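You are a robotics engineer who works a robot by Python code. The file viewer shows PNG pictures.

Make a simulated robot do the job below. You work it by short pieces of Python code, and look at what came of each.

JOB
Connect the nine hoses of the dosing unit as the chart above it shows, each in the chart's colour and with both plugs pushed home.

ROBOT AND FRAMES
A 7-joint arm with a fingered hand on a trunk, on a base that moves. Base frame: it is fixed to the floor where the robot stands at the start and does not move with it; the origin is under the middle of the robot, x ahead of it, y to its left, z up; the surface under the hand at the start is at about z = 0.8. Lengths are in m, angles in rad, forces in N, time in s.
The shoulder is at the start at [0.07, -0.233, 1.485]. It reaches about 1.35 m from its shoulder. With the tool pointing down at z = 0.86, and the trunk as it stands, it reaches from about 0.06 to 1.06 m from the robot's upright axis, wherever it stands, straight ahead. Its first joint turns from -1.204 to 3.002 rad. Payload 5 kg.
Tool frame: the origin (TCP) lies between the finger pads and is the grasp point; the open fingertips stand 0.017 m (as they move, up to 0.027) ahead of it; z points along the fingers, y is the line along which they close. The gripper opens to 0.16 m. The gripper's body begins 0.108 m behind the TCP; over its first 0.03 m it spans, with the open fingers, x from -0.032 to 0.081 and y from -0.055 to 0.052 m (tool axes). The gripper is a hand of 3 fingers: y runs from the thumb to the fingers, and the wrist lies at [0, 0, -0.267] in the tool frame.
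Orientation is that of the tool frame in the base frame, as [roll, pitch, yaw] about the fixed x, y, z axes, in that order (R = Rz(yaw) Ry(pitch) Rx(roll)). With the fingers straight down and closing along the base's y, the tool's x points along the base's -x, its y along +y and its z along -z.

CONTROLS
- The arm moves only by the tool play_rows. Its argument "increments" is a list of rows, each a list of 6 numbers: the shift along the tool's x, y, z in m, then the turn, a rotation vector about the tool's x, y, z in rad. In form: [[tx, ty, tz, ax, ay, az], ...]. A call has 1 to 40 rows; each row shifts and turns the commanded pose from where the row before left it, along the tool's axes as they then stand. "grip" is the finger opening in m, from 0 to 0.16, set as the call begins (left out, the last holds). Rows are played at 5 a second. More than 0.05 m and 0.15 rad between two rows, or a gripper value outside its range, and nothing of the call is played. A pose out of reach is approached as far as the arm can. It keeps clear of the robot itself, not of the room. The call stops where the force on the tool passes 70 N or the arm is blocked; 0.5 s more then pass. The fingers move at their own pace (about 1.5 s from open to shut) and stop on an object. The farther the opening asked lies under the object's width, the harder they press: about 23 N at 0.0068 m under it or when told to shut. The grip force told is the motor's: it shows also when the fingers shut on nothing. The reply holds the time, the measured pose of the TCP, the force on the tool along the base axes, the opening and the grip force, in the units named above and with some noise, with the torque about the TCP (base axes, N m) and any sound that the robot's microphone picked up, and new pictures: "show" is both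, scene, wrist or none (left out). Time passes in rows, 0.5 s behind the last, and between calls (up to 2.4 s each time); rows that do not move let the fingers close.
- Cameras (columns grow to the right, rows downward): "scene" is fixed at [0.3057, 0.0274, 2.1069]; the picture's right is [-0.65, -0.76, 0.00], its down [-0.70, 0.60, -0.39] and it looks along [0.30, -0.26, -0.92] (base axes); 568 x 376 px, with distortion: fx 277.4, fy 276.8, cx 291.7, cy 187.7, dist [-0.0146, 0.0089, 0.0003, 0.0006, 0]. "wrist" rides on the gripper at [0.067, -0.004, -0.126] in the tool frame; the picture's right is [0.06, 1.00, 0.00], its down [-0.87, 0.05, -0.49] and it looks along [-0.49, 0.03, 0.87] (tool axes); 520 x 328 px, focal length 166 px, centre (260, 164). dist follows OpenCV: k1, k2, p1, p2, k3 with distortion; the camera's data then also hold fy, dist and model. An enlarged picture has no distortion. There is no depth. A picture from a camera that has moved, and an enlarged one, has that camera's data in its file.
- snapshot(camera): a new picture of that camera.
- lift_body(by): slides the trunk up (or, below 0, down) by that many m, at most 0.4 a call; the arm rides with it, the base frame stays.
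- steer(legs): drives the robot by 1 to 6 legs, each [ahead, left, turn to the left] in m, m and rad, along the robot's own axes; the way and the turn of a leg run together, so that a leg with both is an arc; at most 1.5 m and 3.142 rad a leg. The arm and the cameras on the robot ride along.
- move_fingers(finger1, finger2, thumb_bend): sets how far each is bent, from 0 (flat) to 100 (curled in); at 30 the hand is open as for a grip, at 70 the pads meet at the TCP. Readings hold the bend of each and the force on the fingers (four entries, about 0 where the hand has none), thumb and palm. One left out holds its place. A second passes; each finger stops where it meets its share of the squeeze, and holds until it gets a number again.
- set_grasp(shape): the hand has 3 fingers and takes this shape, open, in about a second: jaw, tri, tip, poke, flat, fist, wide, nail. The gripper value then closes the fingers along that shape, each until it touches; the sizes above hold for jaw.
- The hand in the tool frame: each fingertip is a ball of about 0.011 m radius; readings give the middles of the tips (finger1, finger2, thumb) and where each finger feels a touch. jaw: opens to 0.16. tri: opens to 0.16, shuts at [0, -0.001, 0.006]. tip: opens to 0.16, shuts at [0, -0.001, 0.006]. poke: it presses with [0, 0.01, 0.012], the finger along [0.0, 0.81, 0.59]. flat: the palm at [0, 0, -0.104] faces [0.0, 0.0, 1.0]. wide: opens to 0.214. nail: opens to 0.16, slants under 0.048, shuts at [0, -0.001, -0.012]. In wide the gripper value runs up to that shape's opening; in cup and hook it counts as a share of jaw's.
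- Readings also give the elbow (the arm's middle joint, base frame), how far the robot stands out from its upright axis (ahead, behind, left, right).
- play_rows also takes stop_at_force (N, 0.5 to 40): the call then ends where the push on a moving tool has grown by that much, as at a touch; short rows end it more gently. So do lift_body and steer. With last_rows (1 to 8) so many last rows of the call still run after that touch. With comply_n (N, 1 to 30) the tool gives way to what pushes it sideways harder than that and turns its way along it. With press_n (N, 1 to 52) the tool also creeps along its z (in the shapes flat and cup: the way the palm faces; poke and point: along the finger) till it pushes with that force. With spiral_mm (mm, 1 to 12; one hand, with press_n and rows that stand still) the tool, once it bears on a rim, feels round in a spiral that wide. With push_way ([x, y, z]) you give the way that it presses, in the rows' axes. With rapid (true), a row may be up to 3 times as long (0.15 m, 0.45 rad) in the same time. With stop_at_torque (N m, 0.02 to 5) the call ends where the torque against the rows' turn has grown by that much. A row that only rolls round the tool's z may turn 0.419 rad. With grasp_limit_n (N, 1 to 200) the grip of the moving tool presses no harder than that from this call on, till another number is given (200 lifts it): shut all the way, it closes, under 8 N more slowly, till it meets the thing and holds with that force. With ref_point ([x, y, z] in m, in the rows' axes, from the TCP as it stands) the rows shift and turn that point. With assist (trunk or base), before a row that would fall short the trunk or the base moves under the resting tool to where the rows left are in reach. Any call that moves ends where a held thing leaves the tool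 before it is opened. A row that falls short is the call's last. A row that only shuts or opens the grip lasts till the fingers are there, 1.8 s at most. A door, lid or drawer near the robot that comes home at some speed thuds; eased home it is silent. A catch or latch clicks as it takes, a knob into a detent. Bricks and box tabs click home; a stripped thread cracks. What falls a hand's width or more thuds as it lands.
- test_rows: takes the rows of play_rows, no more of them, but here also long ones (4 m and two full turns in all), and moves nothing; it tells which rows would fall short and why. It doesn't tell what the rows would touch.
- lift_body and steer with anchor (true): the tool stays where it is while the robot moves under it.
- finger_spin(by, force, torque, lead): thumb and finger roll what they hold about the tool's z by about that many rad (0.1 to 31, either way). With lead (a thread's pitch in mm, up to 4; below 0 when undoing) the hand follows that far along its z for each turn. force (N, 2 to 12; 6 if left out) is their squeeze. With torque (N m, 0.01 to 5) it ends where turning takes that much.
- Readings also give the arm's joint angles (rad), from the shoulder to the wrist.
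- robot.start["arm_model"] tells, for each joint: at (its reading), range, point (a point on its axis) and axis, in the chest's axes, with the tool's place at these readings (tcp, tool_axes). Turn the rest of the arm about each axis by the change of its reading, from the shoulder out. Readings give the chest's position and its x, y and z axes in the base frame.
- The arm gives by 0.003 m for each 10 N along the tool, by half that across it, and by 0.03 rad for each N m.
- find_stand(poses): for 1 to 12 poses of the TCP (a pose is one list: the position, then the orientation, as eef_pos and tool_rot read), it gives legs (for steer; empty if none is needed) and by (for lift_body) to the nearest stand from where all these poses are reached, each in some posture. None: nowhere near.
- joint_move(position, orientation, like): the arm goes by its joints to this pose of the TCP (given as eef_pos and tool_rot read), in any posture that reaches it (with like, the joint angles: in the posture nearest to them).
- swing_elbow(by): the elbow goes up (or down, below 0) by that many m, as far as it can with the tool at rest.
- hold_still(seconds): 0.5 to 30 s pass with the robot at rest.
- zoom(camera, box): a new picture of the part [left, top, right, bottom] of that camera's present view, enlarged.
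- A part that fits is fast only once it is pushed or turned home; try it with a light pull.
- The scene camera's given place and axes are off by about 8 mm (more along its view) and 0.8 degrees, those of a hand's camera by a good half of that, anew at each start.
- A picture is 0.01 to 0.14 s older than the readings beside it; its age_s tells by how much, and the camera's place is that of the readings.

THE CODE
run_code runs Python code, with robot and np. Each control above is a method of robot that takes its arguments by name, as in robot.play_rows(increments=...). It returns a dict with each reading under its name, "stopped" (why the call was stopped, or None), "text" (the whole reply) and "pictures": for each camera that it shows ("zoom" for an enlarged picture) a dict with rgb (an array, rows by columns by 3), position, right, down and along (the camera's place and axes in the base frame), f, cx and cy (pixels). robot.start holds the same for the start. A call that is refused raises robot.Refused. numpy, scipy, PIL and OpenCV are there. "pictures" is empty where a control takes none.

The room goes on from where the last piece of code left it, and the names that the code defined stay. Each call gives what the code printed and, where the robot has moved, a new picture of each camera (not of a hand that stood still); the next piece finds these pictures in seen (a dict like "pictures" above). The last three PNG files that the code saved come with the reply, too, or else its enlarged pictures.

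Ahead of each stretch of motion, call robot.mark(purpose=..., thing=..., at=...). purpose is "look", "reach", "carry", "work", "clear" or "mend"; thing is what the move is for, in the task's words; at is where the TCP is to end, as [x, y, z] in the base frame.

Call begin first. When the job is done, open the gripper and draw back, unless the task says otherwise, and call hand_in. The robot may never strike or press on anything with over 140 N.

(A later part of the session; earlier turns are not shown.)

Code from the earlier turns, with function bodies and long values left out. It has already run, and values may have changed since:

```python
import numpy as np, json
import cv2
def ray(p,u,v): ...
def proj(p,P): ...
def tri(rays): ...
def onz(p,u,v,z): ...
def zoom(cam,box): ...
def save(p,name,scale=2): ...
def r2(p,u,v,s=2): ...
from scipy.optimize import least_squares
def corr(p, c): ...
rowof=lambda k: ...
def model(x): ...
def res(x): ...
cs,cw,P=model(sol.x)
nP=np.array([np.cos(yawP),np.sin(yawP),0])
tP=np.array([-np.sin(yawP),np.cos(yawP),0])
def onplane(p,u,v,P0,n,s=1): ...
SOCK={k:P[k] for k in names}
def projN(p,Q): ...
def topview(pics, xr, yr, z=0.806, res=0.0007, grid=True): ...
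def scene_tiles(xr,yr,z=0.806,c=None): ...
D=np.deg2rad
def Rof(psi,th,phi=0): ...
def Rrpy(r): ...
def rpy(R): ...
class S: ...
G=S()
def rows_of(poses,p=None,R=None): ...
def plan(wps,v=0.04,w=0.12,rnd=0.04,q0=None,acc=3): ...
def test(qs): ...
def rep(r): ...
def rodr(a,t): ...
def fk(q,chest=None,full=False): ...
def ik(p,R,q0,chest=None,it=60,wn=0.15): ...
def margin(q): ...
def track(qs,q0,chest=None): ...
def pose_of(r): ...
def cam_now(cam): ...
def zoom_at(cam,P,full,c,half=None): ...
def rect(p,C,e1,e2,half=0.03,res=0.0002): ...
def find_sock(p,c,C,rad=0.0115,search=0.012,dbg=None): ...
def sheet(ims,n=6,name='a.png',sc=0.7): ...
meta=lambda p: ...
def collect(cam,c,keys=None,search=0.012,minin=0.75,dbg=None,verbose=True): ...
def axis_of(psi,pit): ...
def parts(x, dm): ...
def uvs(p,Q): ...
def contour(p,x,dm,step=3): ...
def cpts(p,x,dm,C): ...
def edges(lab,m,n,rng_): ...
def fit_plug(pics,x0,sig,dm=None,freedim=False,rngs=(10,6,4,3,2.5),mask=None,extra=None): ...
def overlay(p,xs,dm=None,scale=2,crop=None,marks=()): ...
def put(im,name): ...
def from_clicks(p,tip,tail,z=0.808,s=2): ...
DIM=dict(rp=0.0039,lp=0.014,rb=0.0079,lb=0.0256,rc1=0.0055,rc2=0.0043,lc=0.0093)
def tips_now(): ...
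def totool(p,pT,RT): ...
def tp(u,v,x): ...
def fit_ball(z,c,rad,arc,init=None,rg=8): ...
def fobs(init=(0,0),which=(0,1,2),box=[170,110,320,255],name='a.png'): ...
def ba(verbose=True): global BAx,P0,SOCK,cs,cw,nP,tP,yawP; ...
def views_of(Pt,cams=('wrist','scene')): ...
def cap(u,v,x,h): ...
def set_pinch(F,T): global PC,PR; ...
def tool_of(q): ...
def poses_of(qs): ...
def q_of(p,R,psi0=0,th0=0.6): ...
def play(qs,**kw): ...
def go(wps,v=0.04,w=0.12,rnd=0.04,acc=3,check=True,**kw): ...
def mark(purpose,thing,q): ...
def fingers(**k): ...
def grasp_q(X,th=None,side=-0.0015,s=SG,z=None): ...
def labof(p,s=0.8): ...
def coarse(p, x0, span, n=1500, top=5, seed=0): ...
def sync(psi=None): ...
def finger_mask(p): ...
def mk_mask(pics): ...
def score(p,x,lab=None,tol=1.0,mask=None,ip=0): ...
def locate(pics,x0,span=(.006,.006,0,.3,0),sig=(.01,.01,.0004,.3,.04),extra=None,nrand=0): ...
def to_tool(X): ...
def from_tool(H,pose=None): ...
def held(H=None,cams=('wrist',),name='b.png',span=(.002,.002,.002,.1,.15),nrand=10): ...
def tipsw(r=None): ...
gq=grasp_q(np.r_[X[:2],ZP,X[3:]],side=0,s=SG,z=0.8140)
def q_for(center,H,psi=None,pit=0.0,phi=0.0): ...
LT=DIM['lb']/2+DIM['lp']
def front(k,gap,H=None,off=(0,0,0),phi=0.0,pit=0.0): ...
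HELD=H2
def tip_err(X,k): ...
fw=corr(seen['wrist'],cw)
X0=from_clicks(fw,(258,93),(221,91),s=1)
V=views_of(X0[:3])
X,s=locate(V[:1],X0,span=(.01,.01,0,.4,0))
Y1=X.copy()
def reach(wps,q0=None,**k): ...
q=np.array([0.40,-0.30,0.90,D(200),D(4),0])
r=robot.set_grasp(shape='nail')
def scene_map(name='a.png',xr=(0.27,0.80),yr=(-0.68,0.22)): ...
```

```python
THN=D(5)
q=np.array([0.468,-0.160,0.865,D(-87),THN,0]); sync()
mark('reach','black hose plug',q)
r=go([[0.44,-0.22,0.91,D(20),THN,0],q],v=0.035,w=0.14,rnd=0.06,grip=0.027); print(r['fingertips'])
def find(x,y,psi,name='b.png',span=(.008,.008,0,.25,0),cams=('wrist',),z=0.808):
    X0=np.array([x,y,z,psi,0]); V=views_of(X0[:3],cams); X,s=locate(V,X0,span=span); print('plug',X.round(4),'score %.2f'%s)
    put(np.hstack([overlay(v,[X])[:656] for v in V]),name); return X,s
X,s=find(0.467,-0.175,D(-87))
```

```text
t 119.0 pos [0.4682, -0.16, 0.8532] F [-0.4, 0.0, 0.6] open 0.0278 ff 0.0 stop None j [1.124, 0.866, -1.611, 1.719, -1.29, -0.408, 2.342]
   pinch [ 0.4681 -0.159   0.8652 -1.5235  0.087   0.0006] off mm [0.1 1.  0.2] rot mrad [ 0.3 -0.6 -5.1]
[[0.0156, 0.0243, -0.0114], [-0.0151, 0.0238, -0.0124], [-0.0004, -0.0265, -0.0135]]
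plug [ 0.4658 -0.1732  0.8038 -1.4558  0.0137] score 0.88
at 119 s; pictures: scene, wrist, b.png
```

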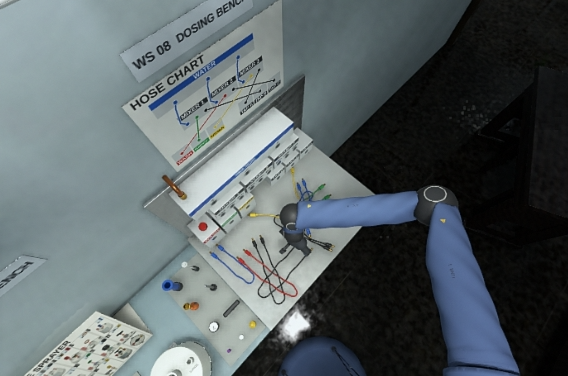

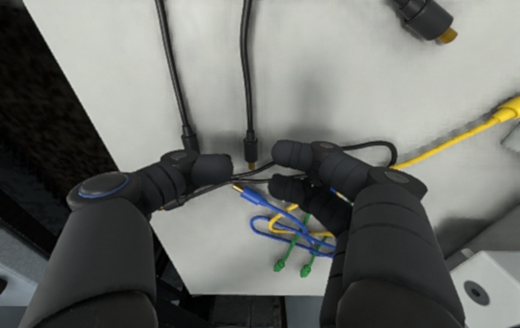

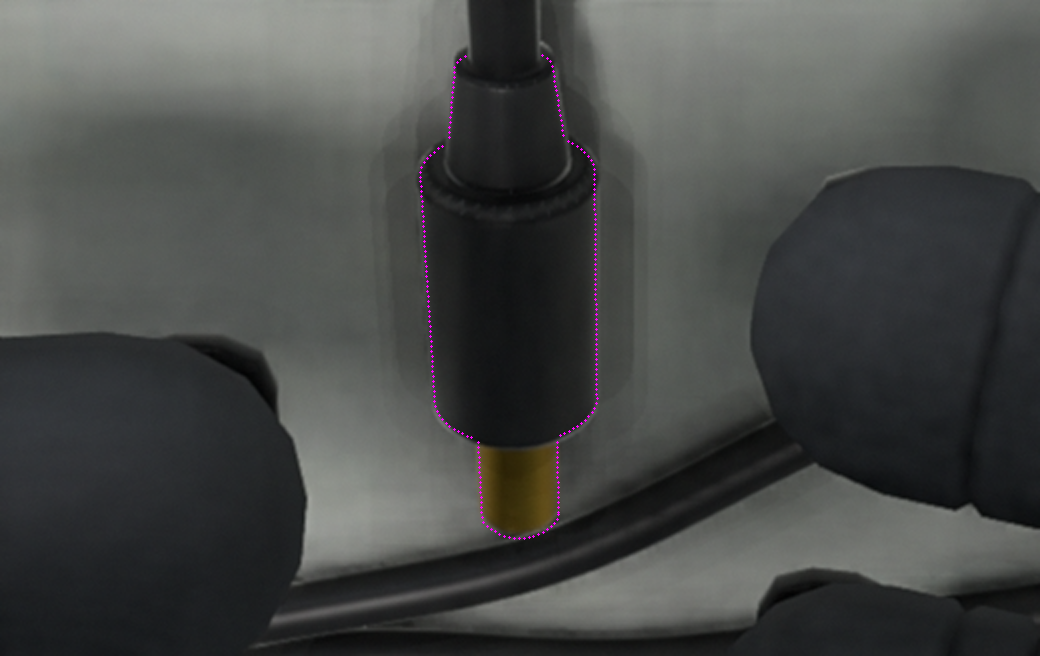

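```python
def fit_plug(pics,x0,sig,dm=None,freedim=False,rngs=(10,6,4,3,2.5),mask=None,extra=None):
    dm=dict(dm or DIM); x0=np.array(x0,float); x=x0.copy(); labs=[labof(p) for p in pics]; bias=0.
    for rg in rngs:
        data=[]
        for ip,(p,lab) in enumerate(zip(pics,labs)):
            sc=p['f']*0.001/np.linalg.norm(x[:3]-p['position'])
            C=contour(p,x,dm,step=max(1.5,sc*0.7)); m=cpts(p,x,dm,C); tg,w=edges(lab,m,C[:,4:6],max(2.5,rg*max(1,sc/2.5)))
            if mask is not None: w=w*mask(ip,p,m,C)
            data.append((p,C,tg,w/max(1,sc/3)))
        c=max(0.5,rg/5)
        def res(y):
            r=np.concatenate([(((cpts(p,y[:5],dm,C)-tg)*C[:,4:6]).sum(1)+y[5])*w for p,C,tg,w in data])
            return np.r_[np.sign(r)*c*np.sqrt(np.log1p((r/c)**2)),(y[:5]-x0)/sig,y[5]/0.25,(extra(y[:5]) if extra else [])]
        s=least_squares(res,np.r_[x,bias],x_scale=np.r_[[.001]*3,.03,.03,1],max_nfev=15); x=s.x[:5]; bias=s.x[5]
    return x,dm,bias
def find(x,y,psi,name='b.png',span=(.008,.008,0,.25,0),cams=('wrist',),z=0.808,sz=0.0001):
    X0=np.array([x,y,z,psi,0]); V=views_of(X0[:3],cams); X,s=locate(V,X0,span=span,sig=(.01,.01,sz,.3,.02)); print('plug',X.round(4),'score %.2f'%s)
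    put(np.hstack([overlay(v,[X])[:656] for v in V]),name); return X,s
X,s=find(0.466,-0.171,-1.456,name='a.png')
assert s>0.8
SN_=-0.0115
gq=grasp_q(X,th=THN,side=0,s=SN_,z=0.812); sync()
r=go([gq+[0,0,0.02,0,0,0],gq+[0,0,0.006,0,0,0]],v=0.015,rnd=0.01); sync()
r=go([gq+[0,0,-0.004,0,0,0]],v=0.004,acc=1,stop_at_force=3.0); tipsw()
r=robot.play_rows(increments=[[0,0,0,0,0,0]],grip=0.0,grasp_limit_n=5,press_n=3); G.last=r; tipsw()
r=robot.hold_still(seconds=0.5); G.last=r; tipsw()
HELD=to_tool(X); H2,s=held(HELD,span=(.003,.003,.001,.25,.05))
```

```text
plug [ 0.4658 -0.1707  0.808  -1.4569 -0.015 ] score 0.79
Traceback (most recent call last):
  File "code61", line 20, in <module>
    assert s>0.8
           ^^^^^
AssertionError
at 119 s; pictures: a.png
```

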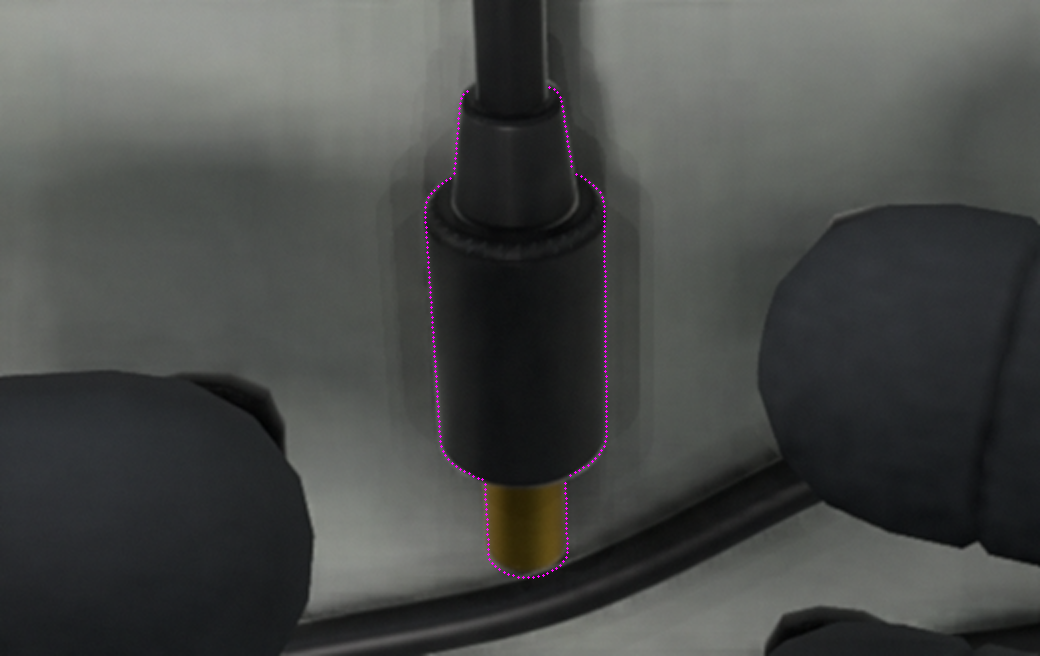

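```python
SN_=-0.0115
gq=grasp_q(X,th=THN,side=0,s=SN_,z=0.812); sync()
r=go([gq+[0,0,0.02,0,0,0],gq+[0,0,0.006,0,0,0]],v=0.015,rnd=0.01); sync()
r=go([gq+[0,0,-0.004,0,0,0]],v=0.004,acc=1,stop_at_force=3.0); tipsw()
r=robot.play_rows(increments=[[0,0,0,0,0,0]],grip=0.0,grasp_limit_n=5,press_n=3); G.last=r; tipsw()
r=robot.hold_still(seconds=0.5); G.last=r; tipsw()
def finger_mask(p):
    pT,RT=pose_of(G.last); T=np.array(G.last['fingertips']); M=np.zeros(p['rgb'].shape[:2],np.uint8)
    nail=T[2][2]<-0.004
    dvs=([0,.025,-.010],[0,.025,-.010],[0,-.026,-.010]) if nail else ([0,.017,-.021],[0,.017,-.021],[0,-.008,-.026])
    for c,dv,rad in zip(T,dvs,(.0105,.0105,.012)):
        for t in np.linspace(0,1,6):
            Q=pT+RT@(c+t*np.array(dv)); u,v,z=projN(p,Q)
            if z>0.02: cv2.circle(M,(int(round(u)),int(round(v))),int(p['f']*(rad+.0003)/z),1,-1)
    return M
HELD=to_tool(X); H2,s=held(HELD,span=(.003,.003,.001,.25,.05))
```

```text
t 120.6 pos [0.4654, -0.1595, 0.8044] F [0.3, 1.5, 0.5] open 0.0278 ff 0.2 stop None j [1.086, 0.843, -1.648, 1.665, -1.206, -0.435, 2.227]
   pinch [ 0.4652 -0.1584  0.8164 -1.4534  0.091   0.0026] off mm [ 0.8  0.8 -1.6] rot mrad [-3.4 -3.   3.6]
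t 121.9 pos [0.4645, -0.1598, 0.801] F [-0.7, -0.2, -0.1] open 0.0272 ff 0.1 stop stopped in row 3: the force on the tool changed by as much as was asked; the commanded pose now lies on the row's line, as far along as the tool got j [1.08, 0.843, -1.646, 1.653, -1.199, -0.426, 2.215]
   pinch [ 0.4644 -0.1588  0.813  -1.4521  0.083  -0.0056] off mm [0. 0. 0.] rot mrad [0. 0. 0.]
  F [-0.7, -0.2, -0.1] forces [0.0, 0.1, 0.1] ff 0.1 tips [[0.0158, 0.0234, -0.0125], [-0.0151, 0.0238, -0.0124], [-0.0002, -0.025, -0.0131]] 
  world [[0.4858, -0.1404, 0.812], [0.4899, -0.1709, 0.8145], [0.4396, -0.1619, 0.8142]] touch [] t 121.9
  F [0.3, 0.2, 3.0] forces [4.3, 2.1, 5.1] ff 5.1 tips [[0.0155, 0.0079, -0.0124], [-0.0149, 0.0164, -0.0113], [0.001, -0.0191, -0.0128]] 
  world [[0.4706, -0.1433, 0.8104], [0.4826, -0.1725, 0.8117], [0.4454, -0.1608, 0.812]] touch [[0.4689, -0.1462, 0.8038], [0.4734, -0.1751, 0.8094], [0.4551, -0.1628, 0.8114]] t 123.7
  F [0.1, -0.2, 3.1] forces [4.1, 2.3, 5.4] ff 5.3 tips [[0.0155, 0.0079, -0.0124], [-0.0149, 0.0164, -0.0113], [0.001, -0.0191, -0.0128]] 
  world [[0.4706, -0.1433, 0.8104], [0.4826, -0.1725, 0.8117], [0.4454, -0.1608, 0.812]] touch [[0.4673, -0.1464, 0.8045], [0.4729, -0.1748, 0.8092], [0.4545, -0.1624, 0.8116]] t 124.4
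held [ 0.4656 -0.1709  0.8091 -1.3296 -0.0047] score 0.91 in tool mm [-11.1  -0.3  -8.9] [-0.989  0.124  0.085]
at 124 s; pictures: scene, wrist, b.png
```

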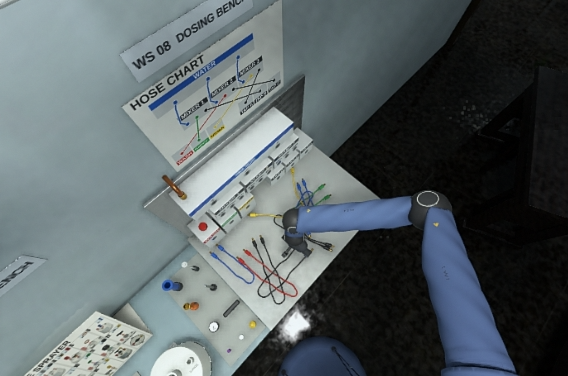

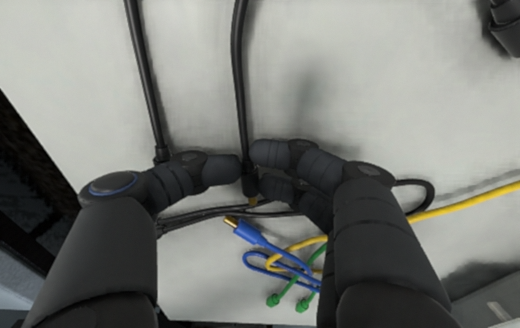

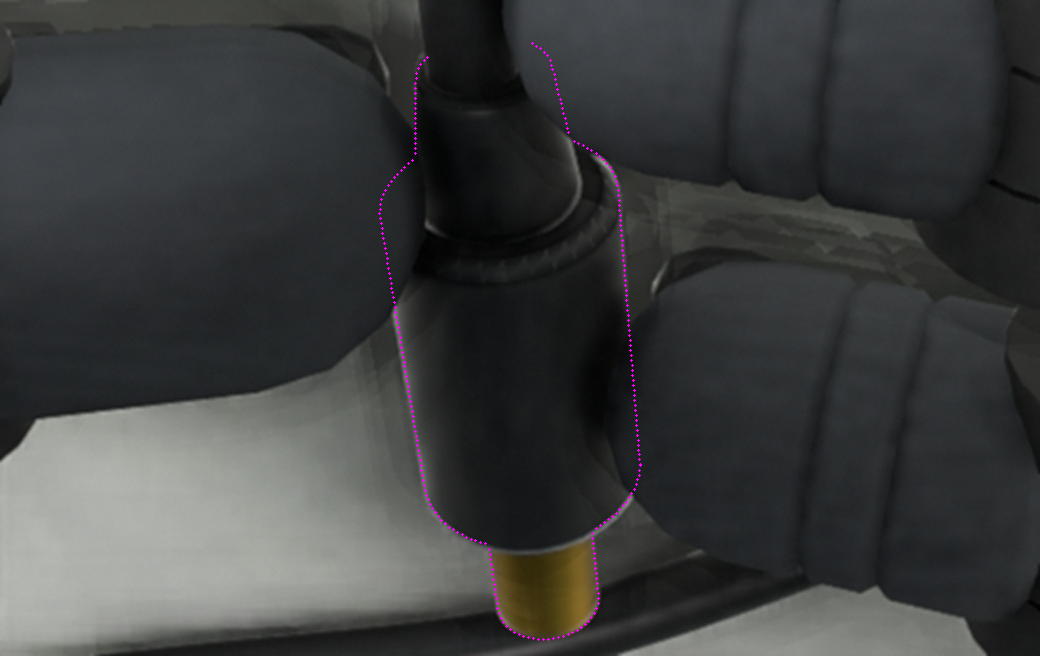

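```python
HELD=H2; sync()
q=G.q+[0,0.015,0.085,0,0,0]; mark('carry','black hose plug',q)
r=go([G.q+[0,0,0.03,0,0,0],q],v=0.012,rnd=0.02,grip=0.0,grasp_limit_n=18); tipsw()
H2,s=held(HELD,span=(.002,.002,.002,.12,.1)); HELD=H2
save(zoom('scene',[215,195,345,305]),'a.png')
```

```text
t 126.9 pos [0.4646, -0.1455, 0.8841] F [0.3, -0.5, -0.4] open 0.0055 ff 12.3 stop None j [1.213, 0.866, -1.681, 1.784, -1.304, -0.368, 2.347]
   pinch [ 0.4645 -0.1445  0.8961 -1.4519  0.083  -0.0036] off mm [ 0.   0.1 -0.2] rot mrad [-2.  -0.2  2. ]
  F [0.3, -0.5, -0.4] forces [3.5, 5.7, 11.1] ff 12.3 tips [[0.0152, 0.0084, -0.0114], [-0.0158, 0.0147, -0.0112], [-0.0001, -0.0188, -0.013]] 
  world [[0.4711, -0.1285, 0.8942], [0.481, -0.1585, 0.8965], [0.4459, -0.1468, 0.8971]] touch [[0.4645, -0.1348, 0.8933], [0.4732, -0.1599, 0.8945], [0.4553, -0.1472, 0.8964]] t 126.9
held [ 0.4648 -0.1573  0.8945 -1.3438 -0.0071] score 0.93 in tool mm [-12.5  -1.2  -9.4] [-0.99   0.108  0.089]
at 128 s; pictures: scene, wrist, b.png, a.png
```

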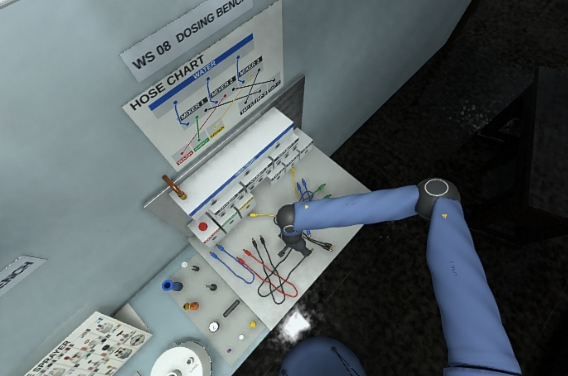

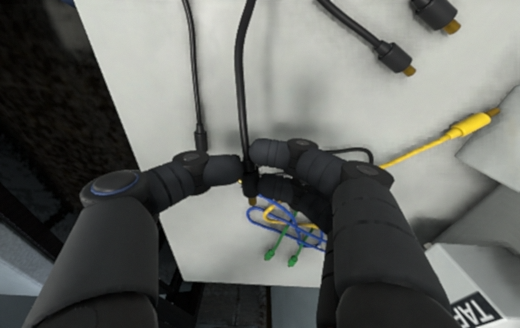

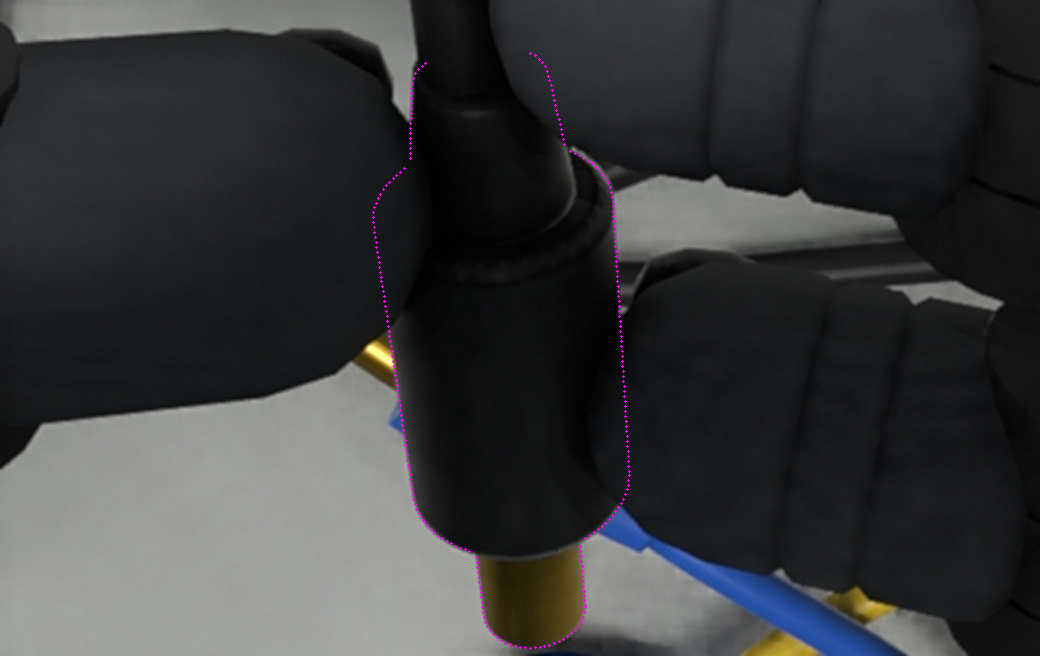

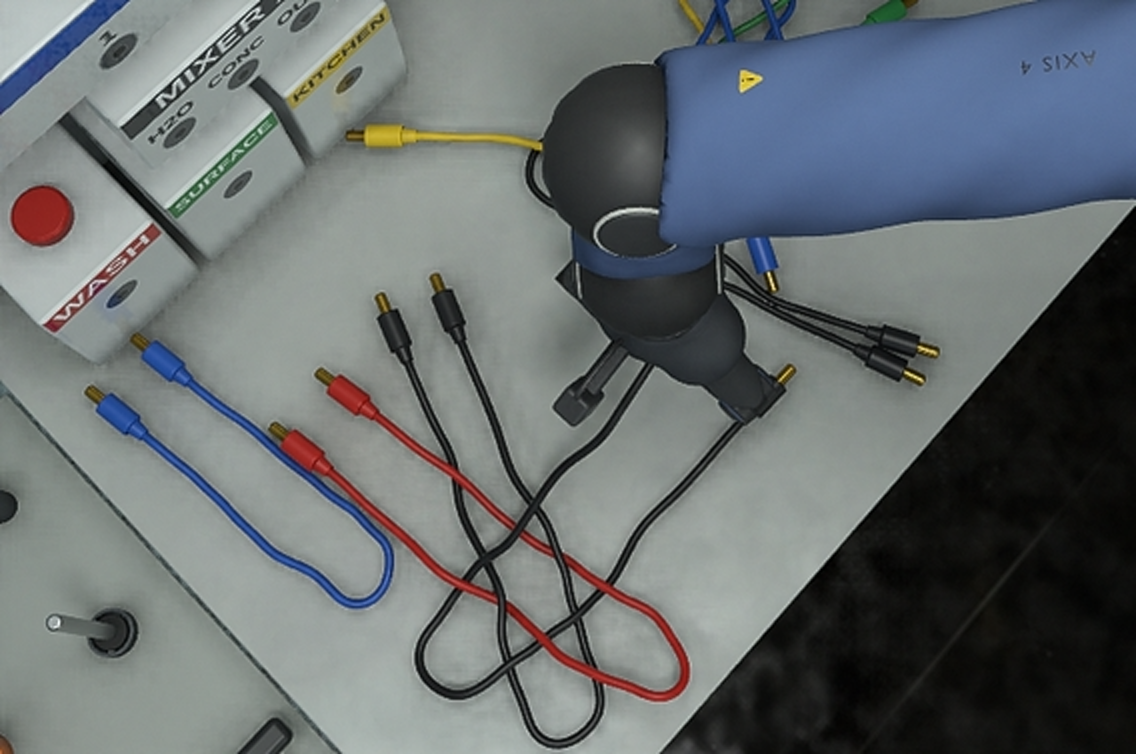

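```python
sync(); q=np.array([0.47,-0.03,1.16,D(-25),D(30),0]); mark('carry','black hose, out of its heap',q)
r=go([[0.465,-0.07,1.02,D(-60),D(12),0],q],v=0.025,rnd=0.06); tipsw()
save(zoom('scene',[190,170,370,320]),'a.png')
```

```text
t 131.0 pos [0.4761, -0.0302, 1.1499] F [-0.6, 0.3, -0.8] open 0.004 ff 18.2 stop None j [1.97, 0.545, -2.239, 2.286, -1.283, -0.483, 2.119]
   pinch [ 0.4707 -0.0276  1.1603 -0.4374  0.526  -0.0031] off mm [0.7 2.3 0.3] rot mrad [-3.8 -0.9 -1.1]
  F [-0.6, 0.3, -0.8] forces [4.7, 8.8, 16.6] ff 18.2 tips [[0.0152, 0.0084, -0.0114], [-0.0158, 0.0147, -0.0112], [0.0001, -0.0176, -0.0137]] 
  world [[0.4626, -0.0146, 1.1521], [0.4896, -0.0202, 1.1675], [0.4624, -0.0432, 1.1618]] touch [[0.4653, -0.0224, 1.1539], [0.4869, -0.0277, 1.1666], [0.4677, -0.0371, 1.1608]] t 131.0
at 132 s; pictures: scene, wrist, a.png
```

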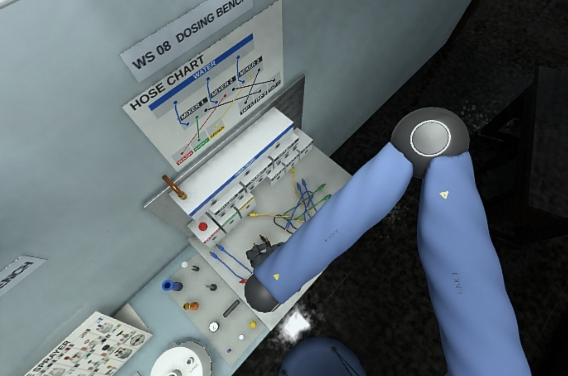

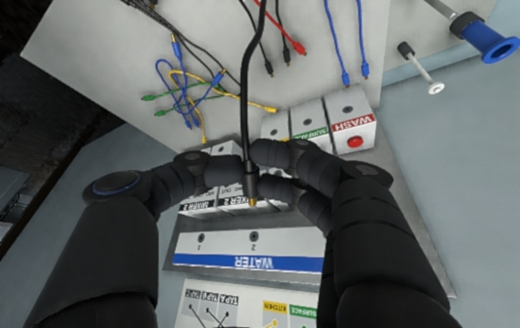

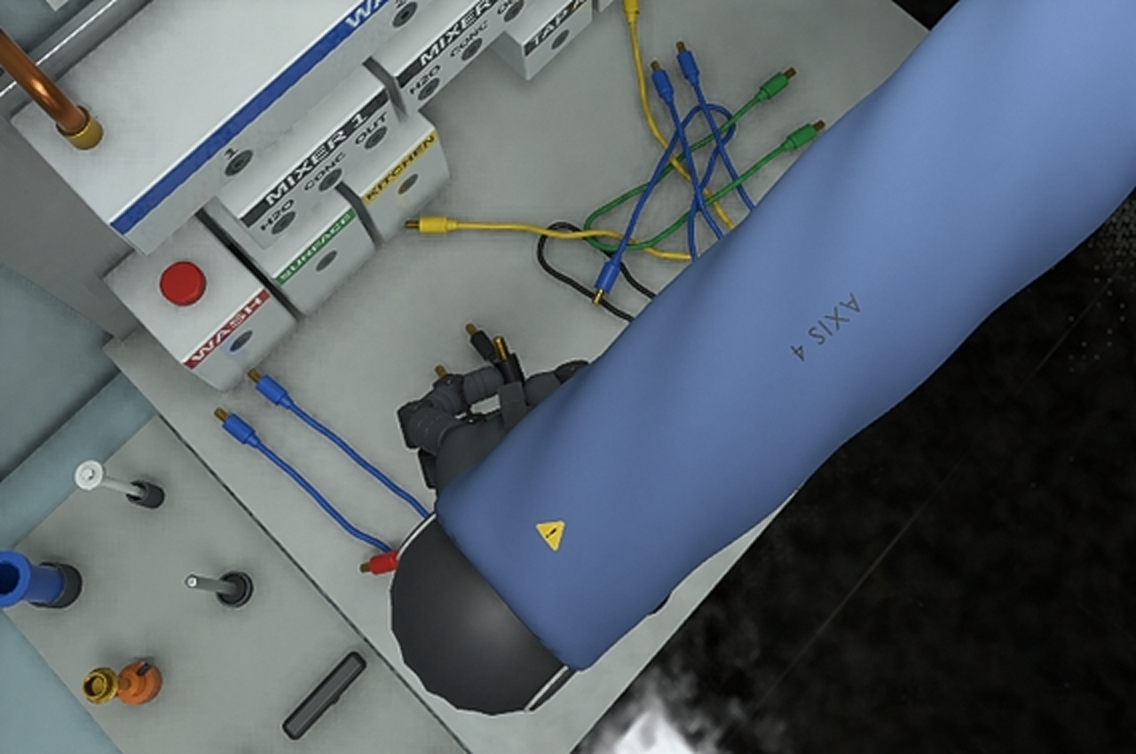

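```python
sync()
for t in ([0.50,-0.06,1.3,D(0),D(5)],[0.50,-0.06,1.42,D(0),D(5)],[0.52,-0.12,1.42,D(0),D(15)],[0.52,-0.12,1.42,D(0),D(30)],[0.52,-0.12,1.42,D(60),D(15)],[0.5,-0.06,1.42,D(90),D(20)],[0.5,-0.06,1.42,D(90),D(5)],[0.55,-0.2,1.3,D(0),D(10)]):
    print(np.round(t,2),reach([t])[1][:120])
save(zoom('wrist',[150,0,380,145]),'a.png')
```

```text
[ 0.5  -0.06  1.3   0.    0.09] every row is in reach
[ 0.5  -0.06  1.42  0.    0.09] every row is in reach
[ 0.52 -0.12  1.42  0.    0.26] every row is in reach
[ 0.52 -0.12  1.42  0.    0.52] every row is in reach
[ 0.52 -0.12  1.42  1.05  0.26] every row is in reach
[ 0.5  -0.06  1.42  1.57  0.35] every row is in reach
[ 0.5  -0.06  1.42  1.57  0.09] every row is in reach
[ 0.55 -0.2   1.3   0.    0.17] every row is in reach
at 133 s; pictures: scene, wrist, a.png
```

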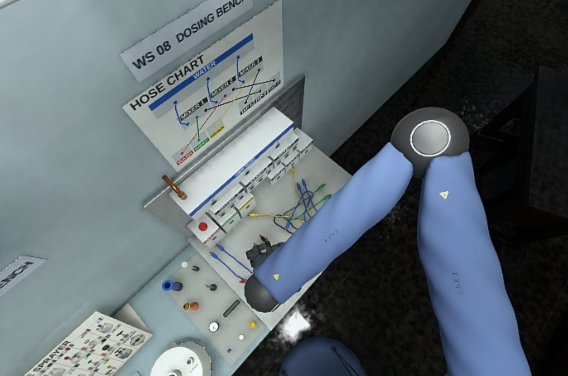

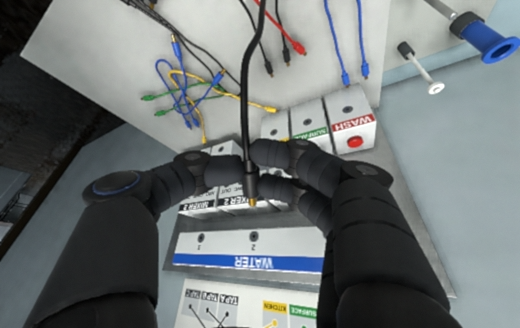

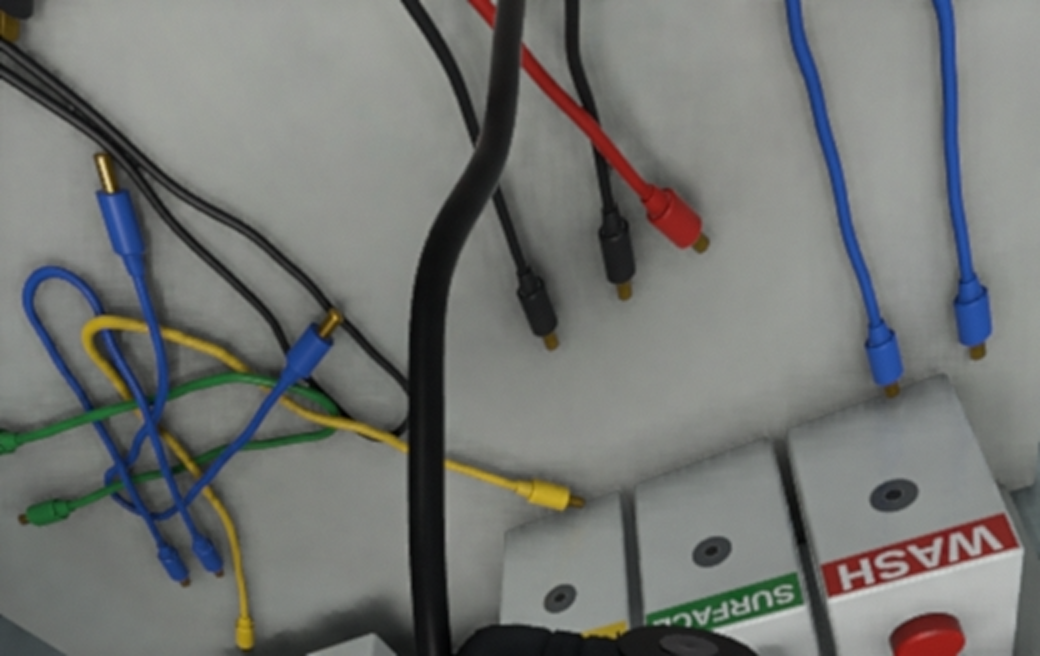

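```python
q=np.array([0.49,-0.04,1.30,D(0),D(3),0]); mark('carry','black hose, out of its heap',q)
r=go([q],v=0.02,w=0.08); tipsw()
save(zoom('wrist',[160,0,360,126]),'b.png'); save(zoom('scene',[190,170,370,320]),'a.png')
```

```text
t 136.0 pos [0.4888, -0.0427, 1.2871] F [-1.1, 0.4, 0.6] open 0.0041 ff 18.5 stop None j [2.166, 0.73, -2.114, 2.061, -1.237, 0.264, 1.264]
   pinch [ 0.4881 -0.0428  1.2991 -0.0003  0.057   0.0046] off mm [-1.8 -2.7 -0.9] rot mrad [ 4.6 -4.6 -0.3]
  F [-1.1, 0.4, 0.6] forces [4.9, 8.9, 16.4] ff 18.5 tips [[0.0145, 0.0068, -0.0113], [-0.0158, 0.0147, -0.0112], [0.0, -0.0165, -0.0142]] 
  world [[0.4737, -0.0359, 1.2976], [0.5039, -0.0281, 1.2992], [0.488, -0.0593, 1.3012]] touch [[0.4784, -0.0421, 1.2972], [0.5046, -0.0357, 1.2985], [0.4913, -0.0521, 1.2989]] t 136.0
at 136 s; pictures: scene, wrist, b.png, a.png
```

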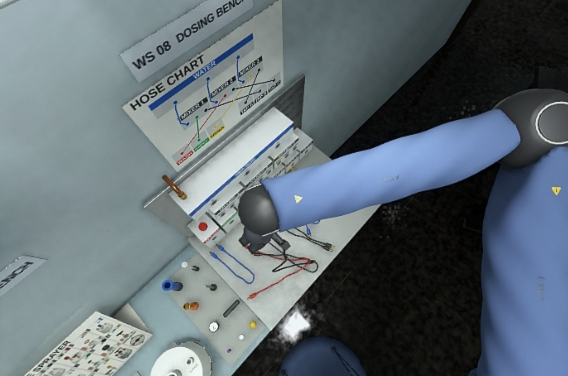

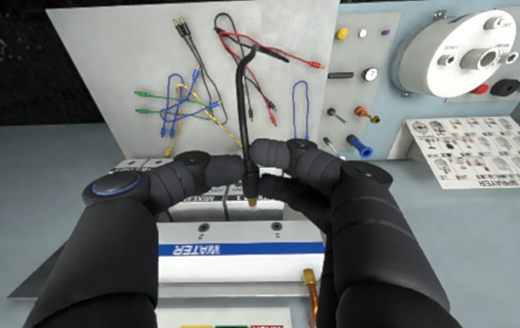

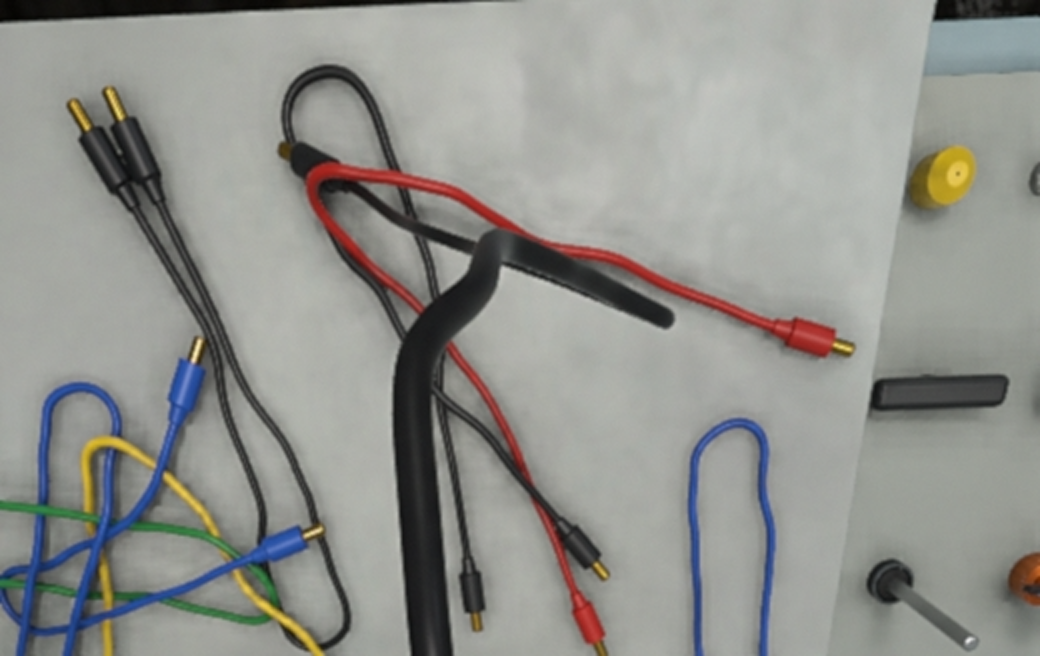

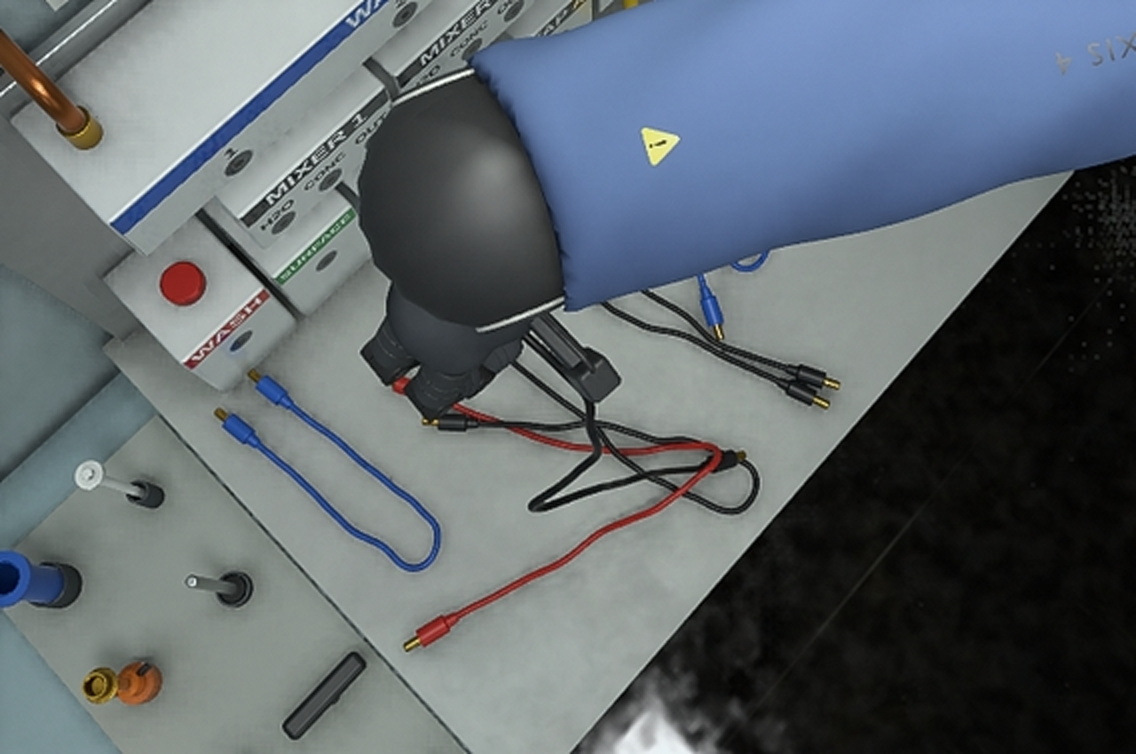

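```python
sync(); q=np.array([0.50,-0.06,1.425,D(0),D(3),0]); mark('carry','black hose, out of its heap',q)
r=go([q],v=0.018,w=0.08); tipsw()
save(zoom('wrist',[160,0,360,126]),'b.png'); save(zoom('scene',[220,200,350,310]),'a.png')
```

```text
t 138.6 pos [0.5012, -0.0588, 1.412] F [-0.3, -1.0, 0.8] open 0.0037 ff 12.7 stop None j [2.36, 0.705, -2.142, 1.976, -1.309, 0.469, 1.168]
   pinch [ 0.5006 -0.0588  1.424  -0.0018  0.053  -0.0036] off mm [ 0.6  1.2 -1. ] rot mrad [-3.6 -0.6 -1.8]
  F [-0.3, -1.0, 0.8] forces [3.9, 7.8, 14.0] ff 12.7 tips [[0.0153, 0.0076, -0.0118], [-0.0158, 0.0147, -0.0112], [0.0, -0.0165, -0.0142]] 
  world [[0.4853, -0.0511, 1.4229], [0.5164, -0.0441, 1.424], [0.5004, -0.0752, 1.4262]] touch [[0.4922, -0.0582, 1.4214], [0.5167, -0.0515, 1.4237], [0.5039, -0.0677, 1.4234]] t 138.6
at 140 s; pictures: scene, wrist, b.png, a.png
```

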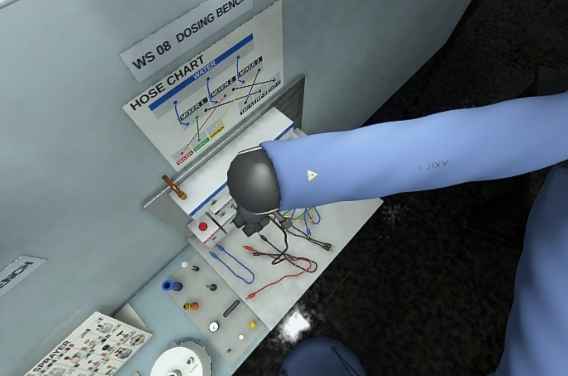

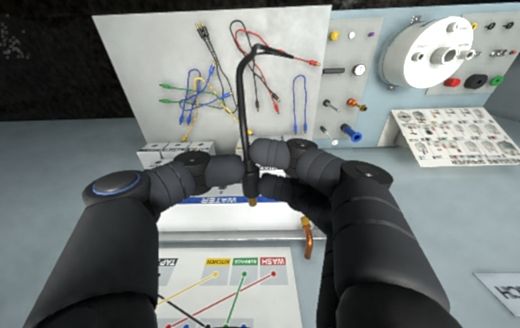

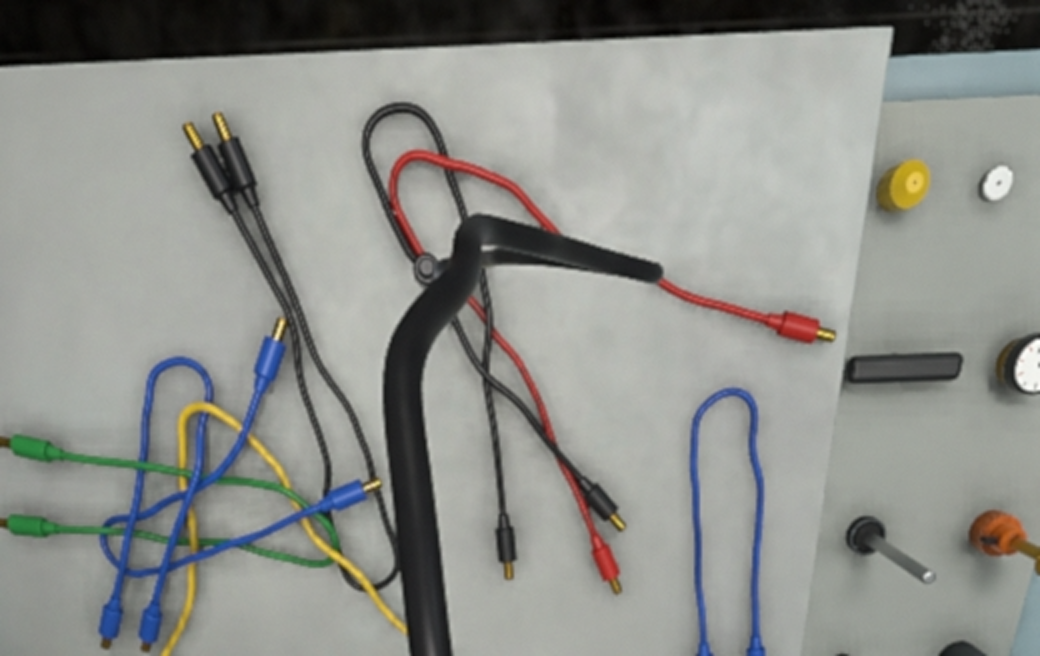

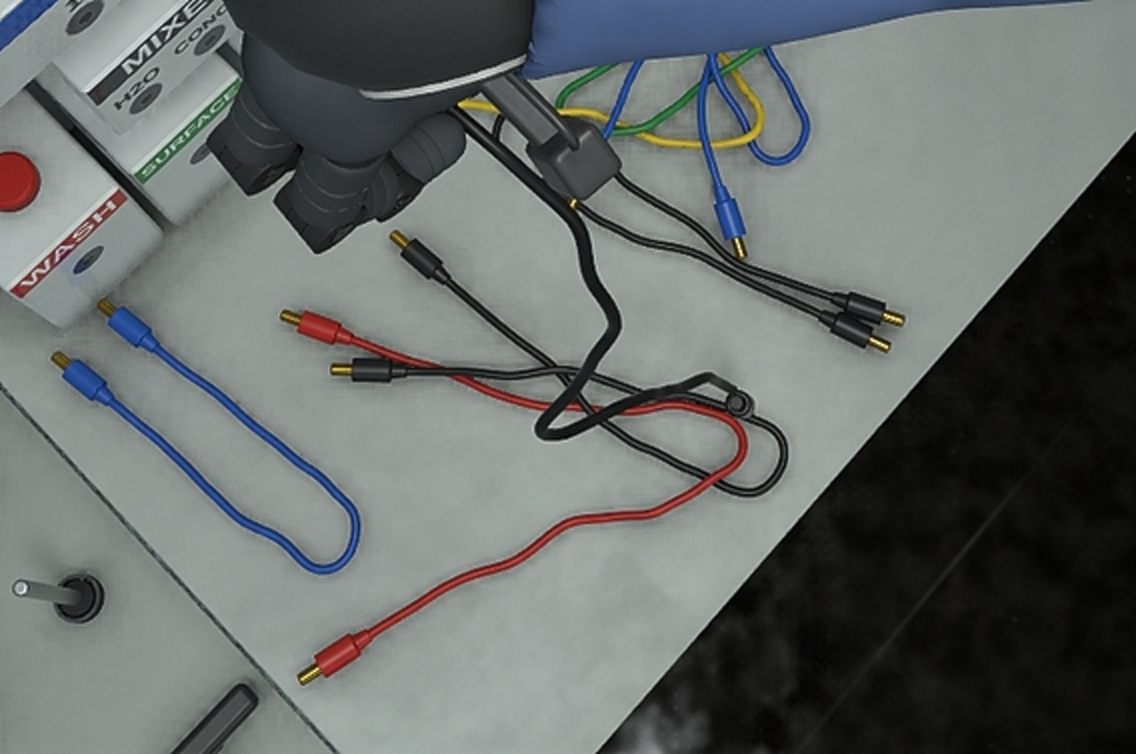

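```python
H2,s=held(HELD,span=(.001,.001,.001,.08,.06),nrand=5); HELD=H2
TH=THN
sync(); qf=front('TC',0.05); print(qf)
mark('carry','black hose plug to TAP C',front('TC',0.012))
wps=[[0.50,-0.30,1.42,0,D(3),0],[0.50,-0.46,1.38,0,D(3),0],[0.55,-0.48,1.20,0,D(5),0],[0.64,-0.49,0.98,qf[3],qf[4],0],qf]
print(reach(wps))
r=go(wps,v=0.028,rnd=0.07,acc=4); tipsw()
H2,s=held(HELD,span=(.001,.001,.001,.08,.06),nrand=5)
save(zoom('scene',[250,130,390,270]),'a.png')
```

```text
held [ 0.5137 -0.0602  1.4208  0.1072  0.0045] score 0.93 in tool mm [-12.9  -1.4  -8.1] [-0.993  0.109  0.048]
[ 0.6814 -0.4997  0.891  -0.0137  0.0481  0.    ]
(23, 'every row is in reach')
t 153.5 pos [0.6814, -0.5003, 0.8788] F [-0.1, 0.0, -0.6] open 0.0027 ff 12.5 stop None j [1.438, 0.764, -2.169, 0.812, -0.915, 0.361, 0.223]
   pinch [ 0.6808 -0.5003  0.8908 -0.0154  0.046   0.0036] off mm [-0.6 -0.6 -0.3] rot mrad [ 3.6  2.  -1.7]
  F [-0.1, 0.0, -0.6] forces [2.3, 7.9, 13.3] ff 12.5 tips [[0.0143, 0.0067, -0.0114], [-0.0153, 0.0147, -0.0098], [0.0002, -0.0162, -0.0127]] 
  world [[0.6667, -0.4934, 0.8896], [0.6965, -0.4859, 0.8893], [0.6804, -0.5165, 0.8914]] touch [[0.6737, -0.4994, 0.8876], [0.6969, -0.4936, 0.8891], [0.6842, -0.5101, 0.8891]] t 153.5
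held [ 0.6959 -0.5     0.8874  0.1318 -0.0275] score 0.92 in tool mm [-14.9   0.6  -7.9] [-0.986  0.147  0.073]
at 157 s; pictures: scene, wrist, b.png, a.png
```

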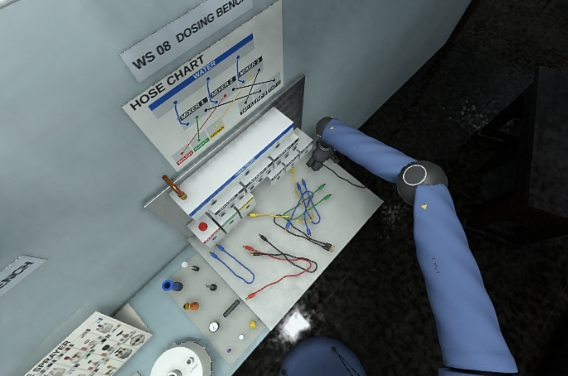

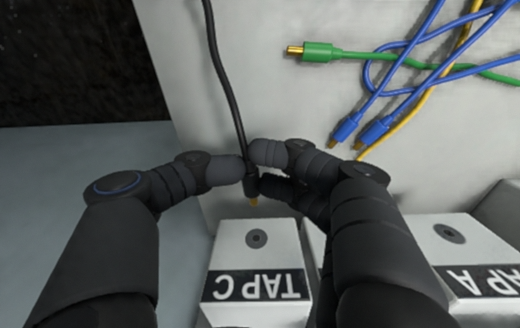

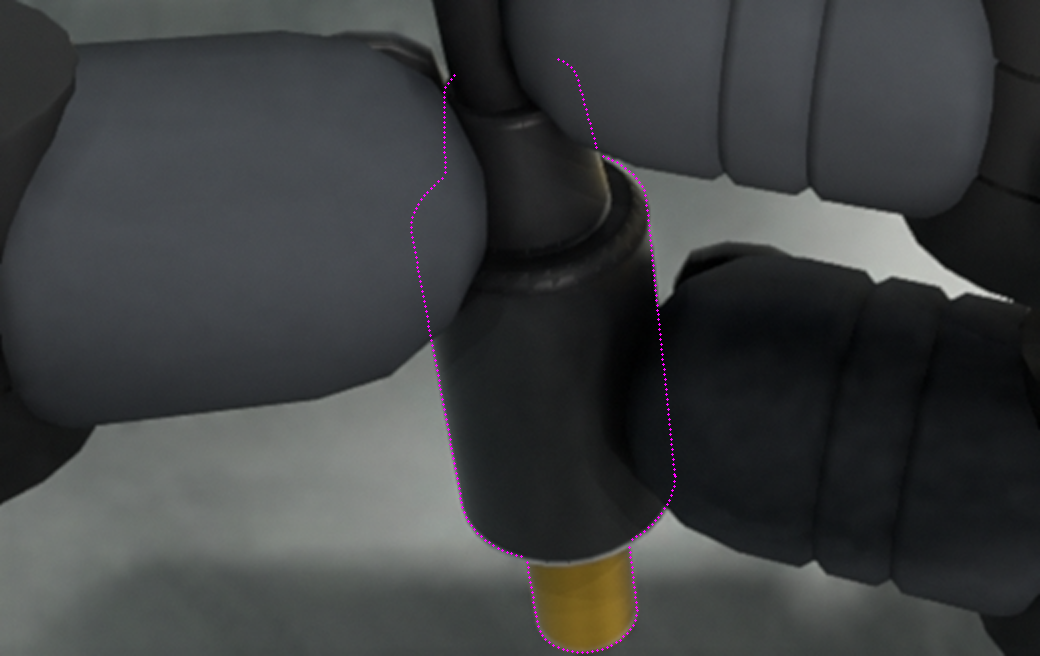

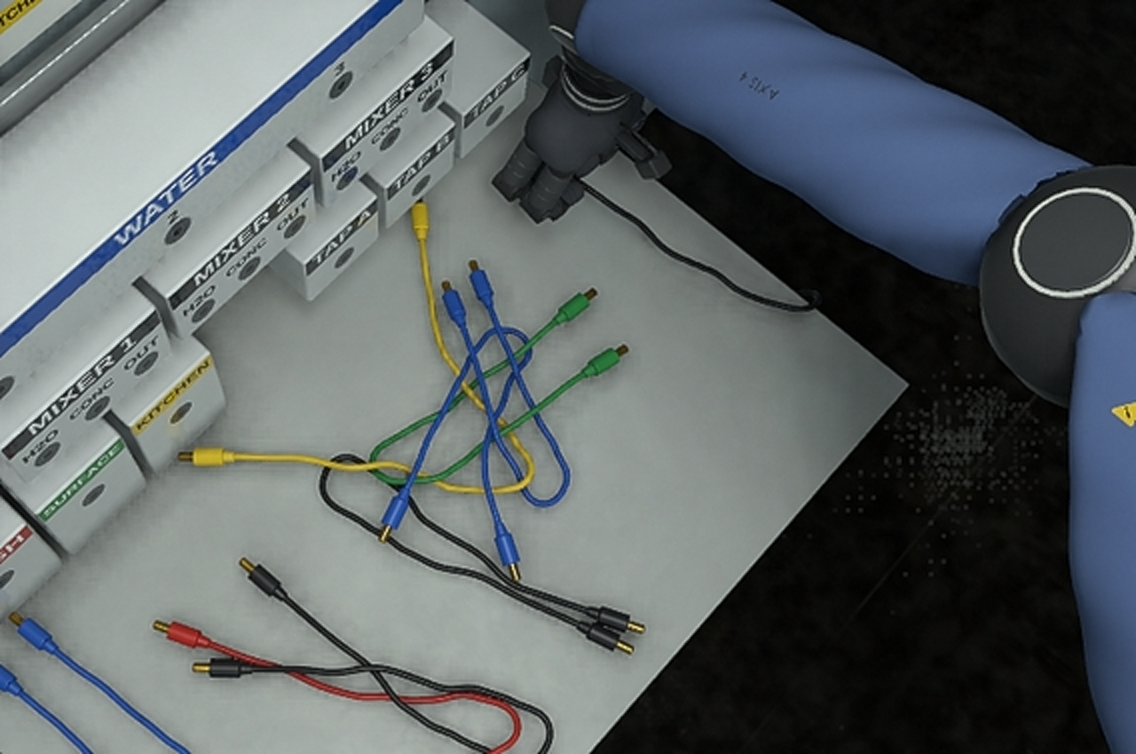

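```python
HELD=H2; sync(); q=front('TC',0.010)
r=go([q],v=0.012); tipsw()
def sock_now(k,rad=0.012):
    full=robot.snapshot(camera='wrist')['pictures']['wrist']; p=zoom_at('wrist',SOCK[k],full,cw); dbg=[]
    uv,Q,rr,s,inl=find_sock(p,cw,SOCK[k],rad=rad,search=0.004,dbg=dbg); d=Q-SOCK[k]
    print('socket seen: left %.1f up %.1f  r %.1f inl %.2f'%(d@tP*1000,d[2]*1000,rr*1000,inl)); return Q,inl,p
H2,s=held(HELD,span=(.001,.001,.001,.06,.05),nrand=5); X=from_tool(H2); tip_err(X,'TC'); Q,inl,p=sock_now('TC')
put(overlay(corr(p,cw),[X],marks=[SOCK['TC'],Q,X[:3]+axis_of(X[3],X[4])*LT]),'c.png')
V=views_of(X[:3],('scene',)); put(overlay(V[0],[X],scale=4,marks=[SOCK['TC']])[400:1100,700:1600],'a.png')
```

```text
t 159.6 pos [0.7187, -0.4966, 0.8787] F [0.1, 0.7, -0.2] open 0.0027 ff 12.9 stop None j [1.403, 0.688, -2.161, 0.667, -0.911, 0.408, 0.229]
   pinch [ 0.7178 -0.4965  0.8907 -0.0519  0.074  -0.0046] off mm [-1.3  0.6 -0.1] rot mrad [-4.6  0.5 -0.1]
  F [0.1, 0.7, -0.2] forces [2.1, 7.9, 12.9] ff 12.9 tips [[0.0143, 0.0067, -0.0114], [-0.0153, 0.0147, -0.0098], [0.0002, -0.0162, -0.0127]] 
  world [[0.704, -0.4891, 0.889], [0.734, -0.4826, 0.8895], [0.7167, -0.5127, 0.8914]] touch [[0.7096, -0.4967, 0.8865], [0.7351, -0.4904, 0.8881], [0.7214, -0.5058, 0.8899]] t 159.6
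held [ 0.7347 -0.4982  0.8856  0.096   0.0048] score 0.97 in tool mm [-16.5  -0.8  -5.7] [-0.987  0.147  0.068]
tip rel socket mm: in -9.7 left -0.9 up -2.1 | yaw 0.001 pitch 0.005
socket seen: left 0.8 up 0.3  r 12.2 inl 0.90
at 161 s; pictures: scene, wrist, b.png, c.png, a.png
```

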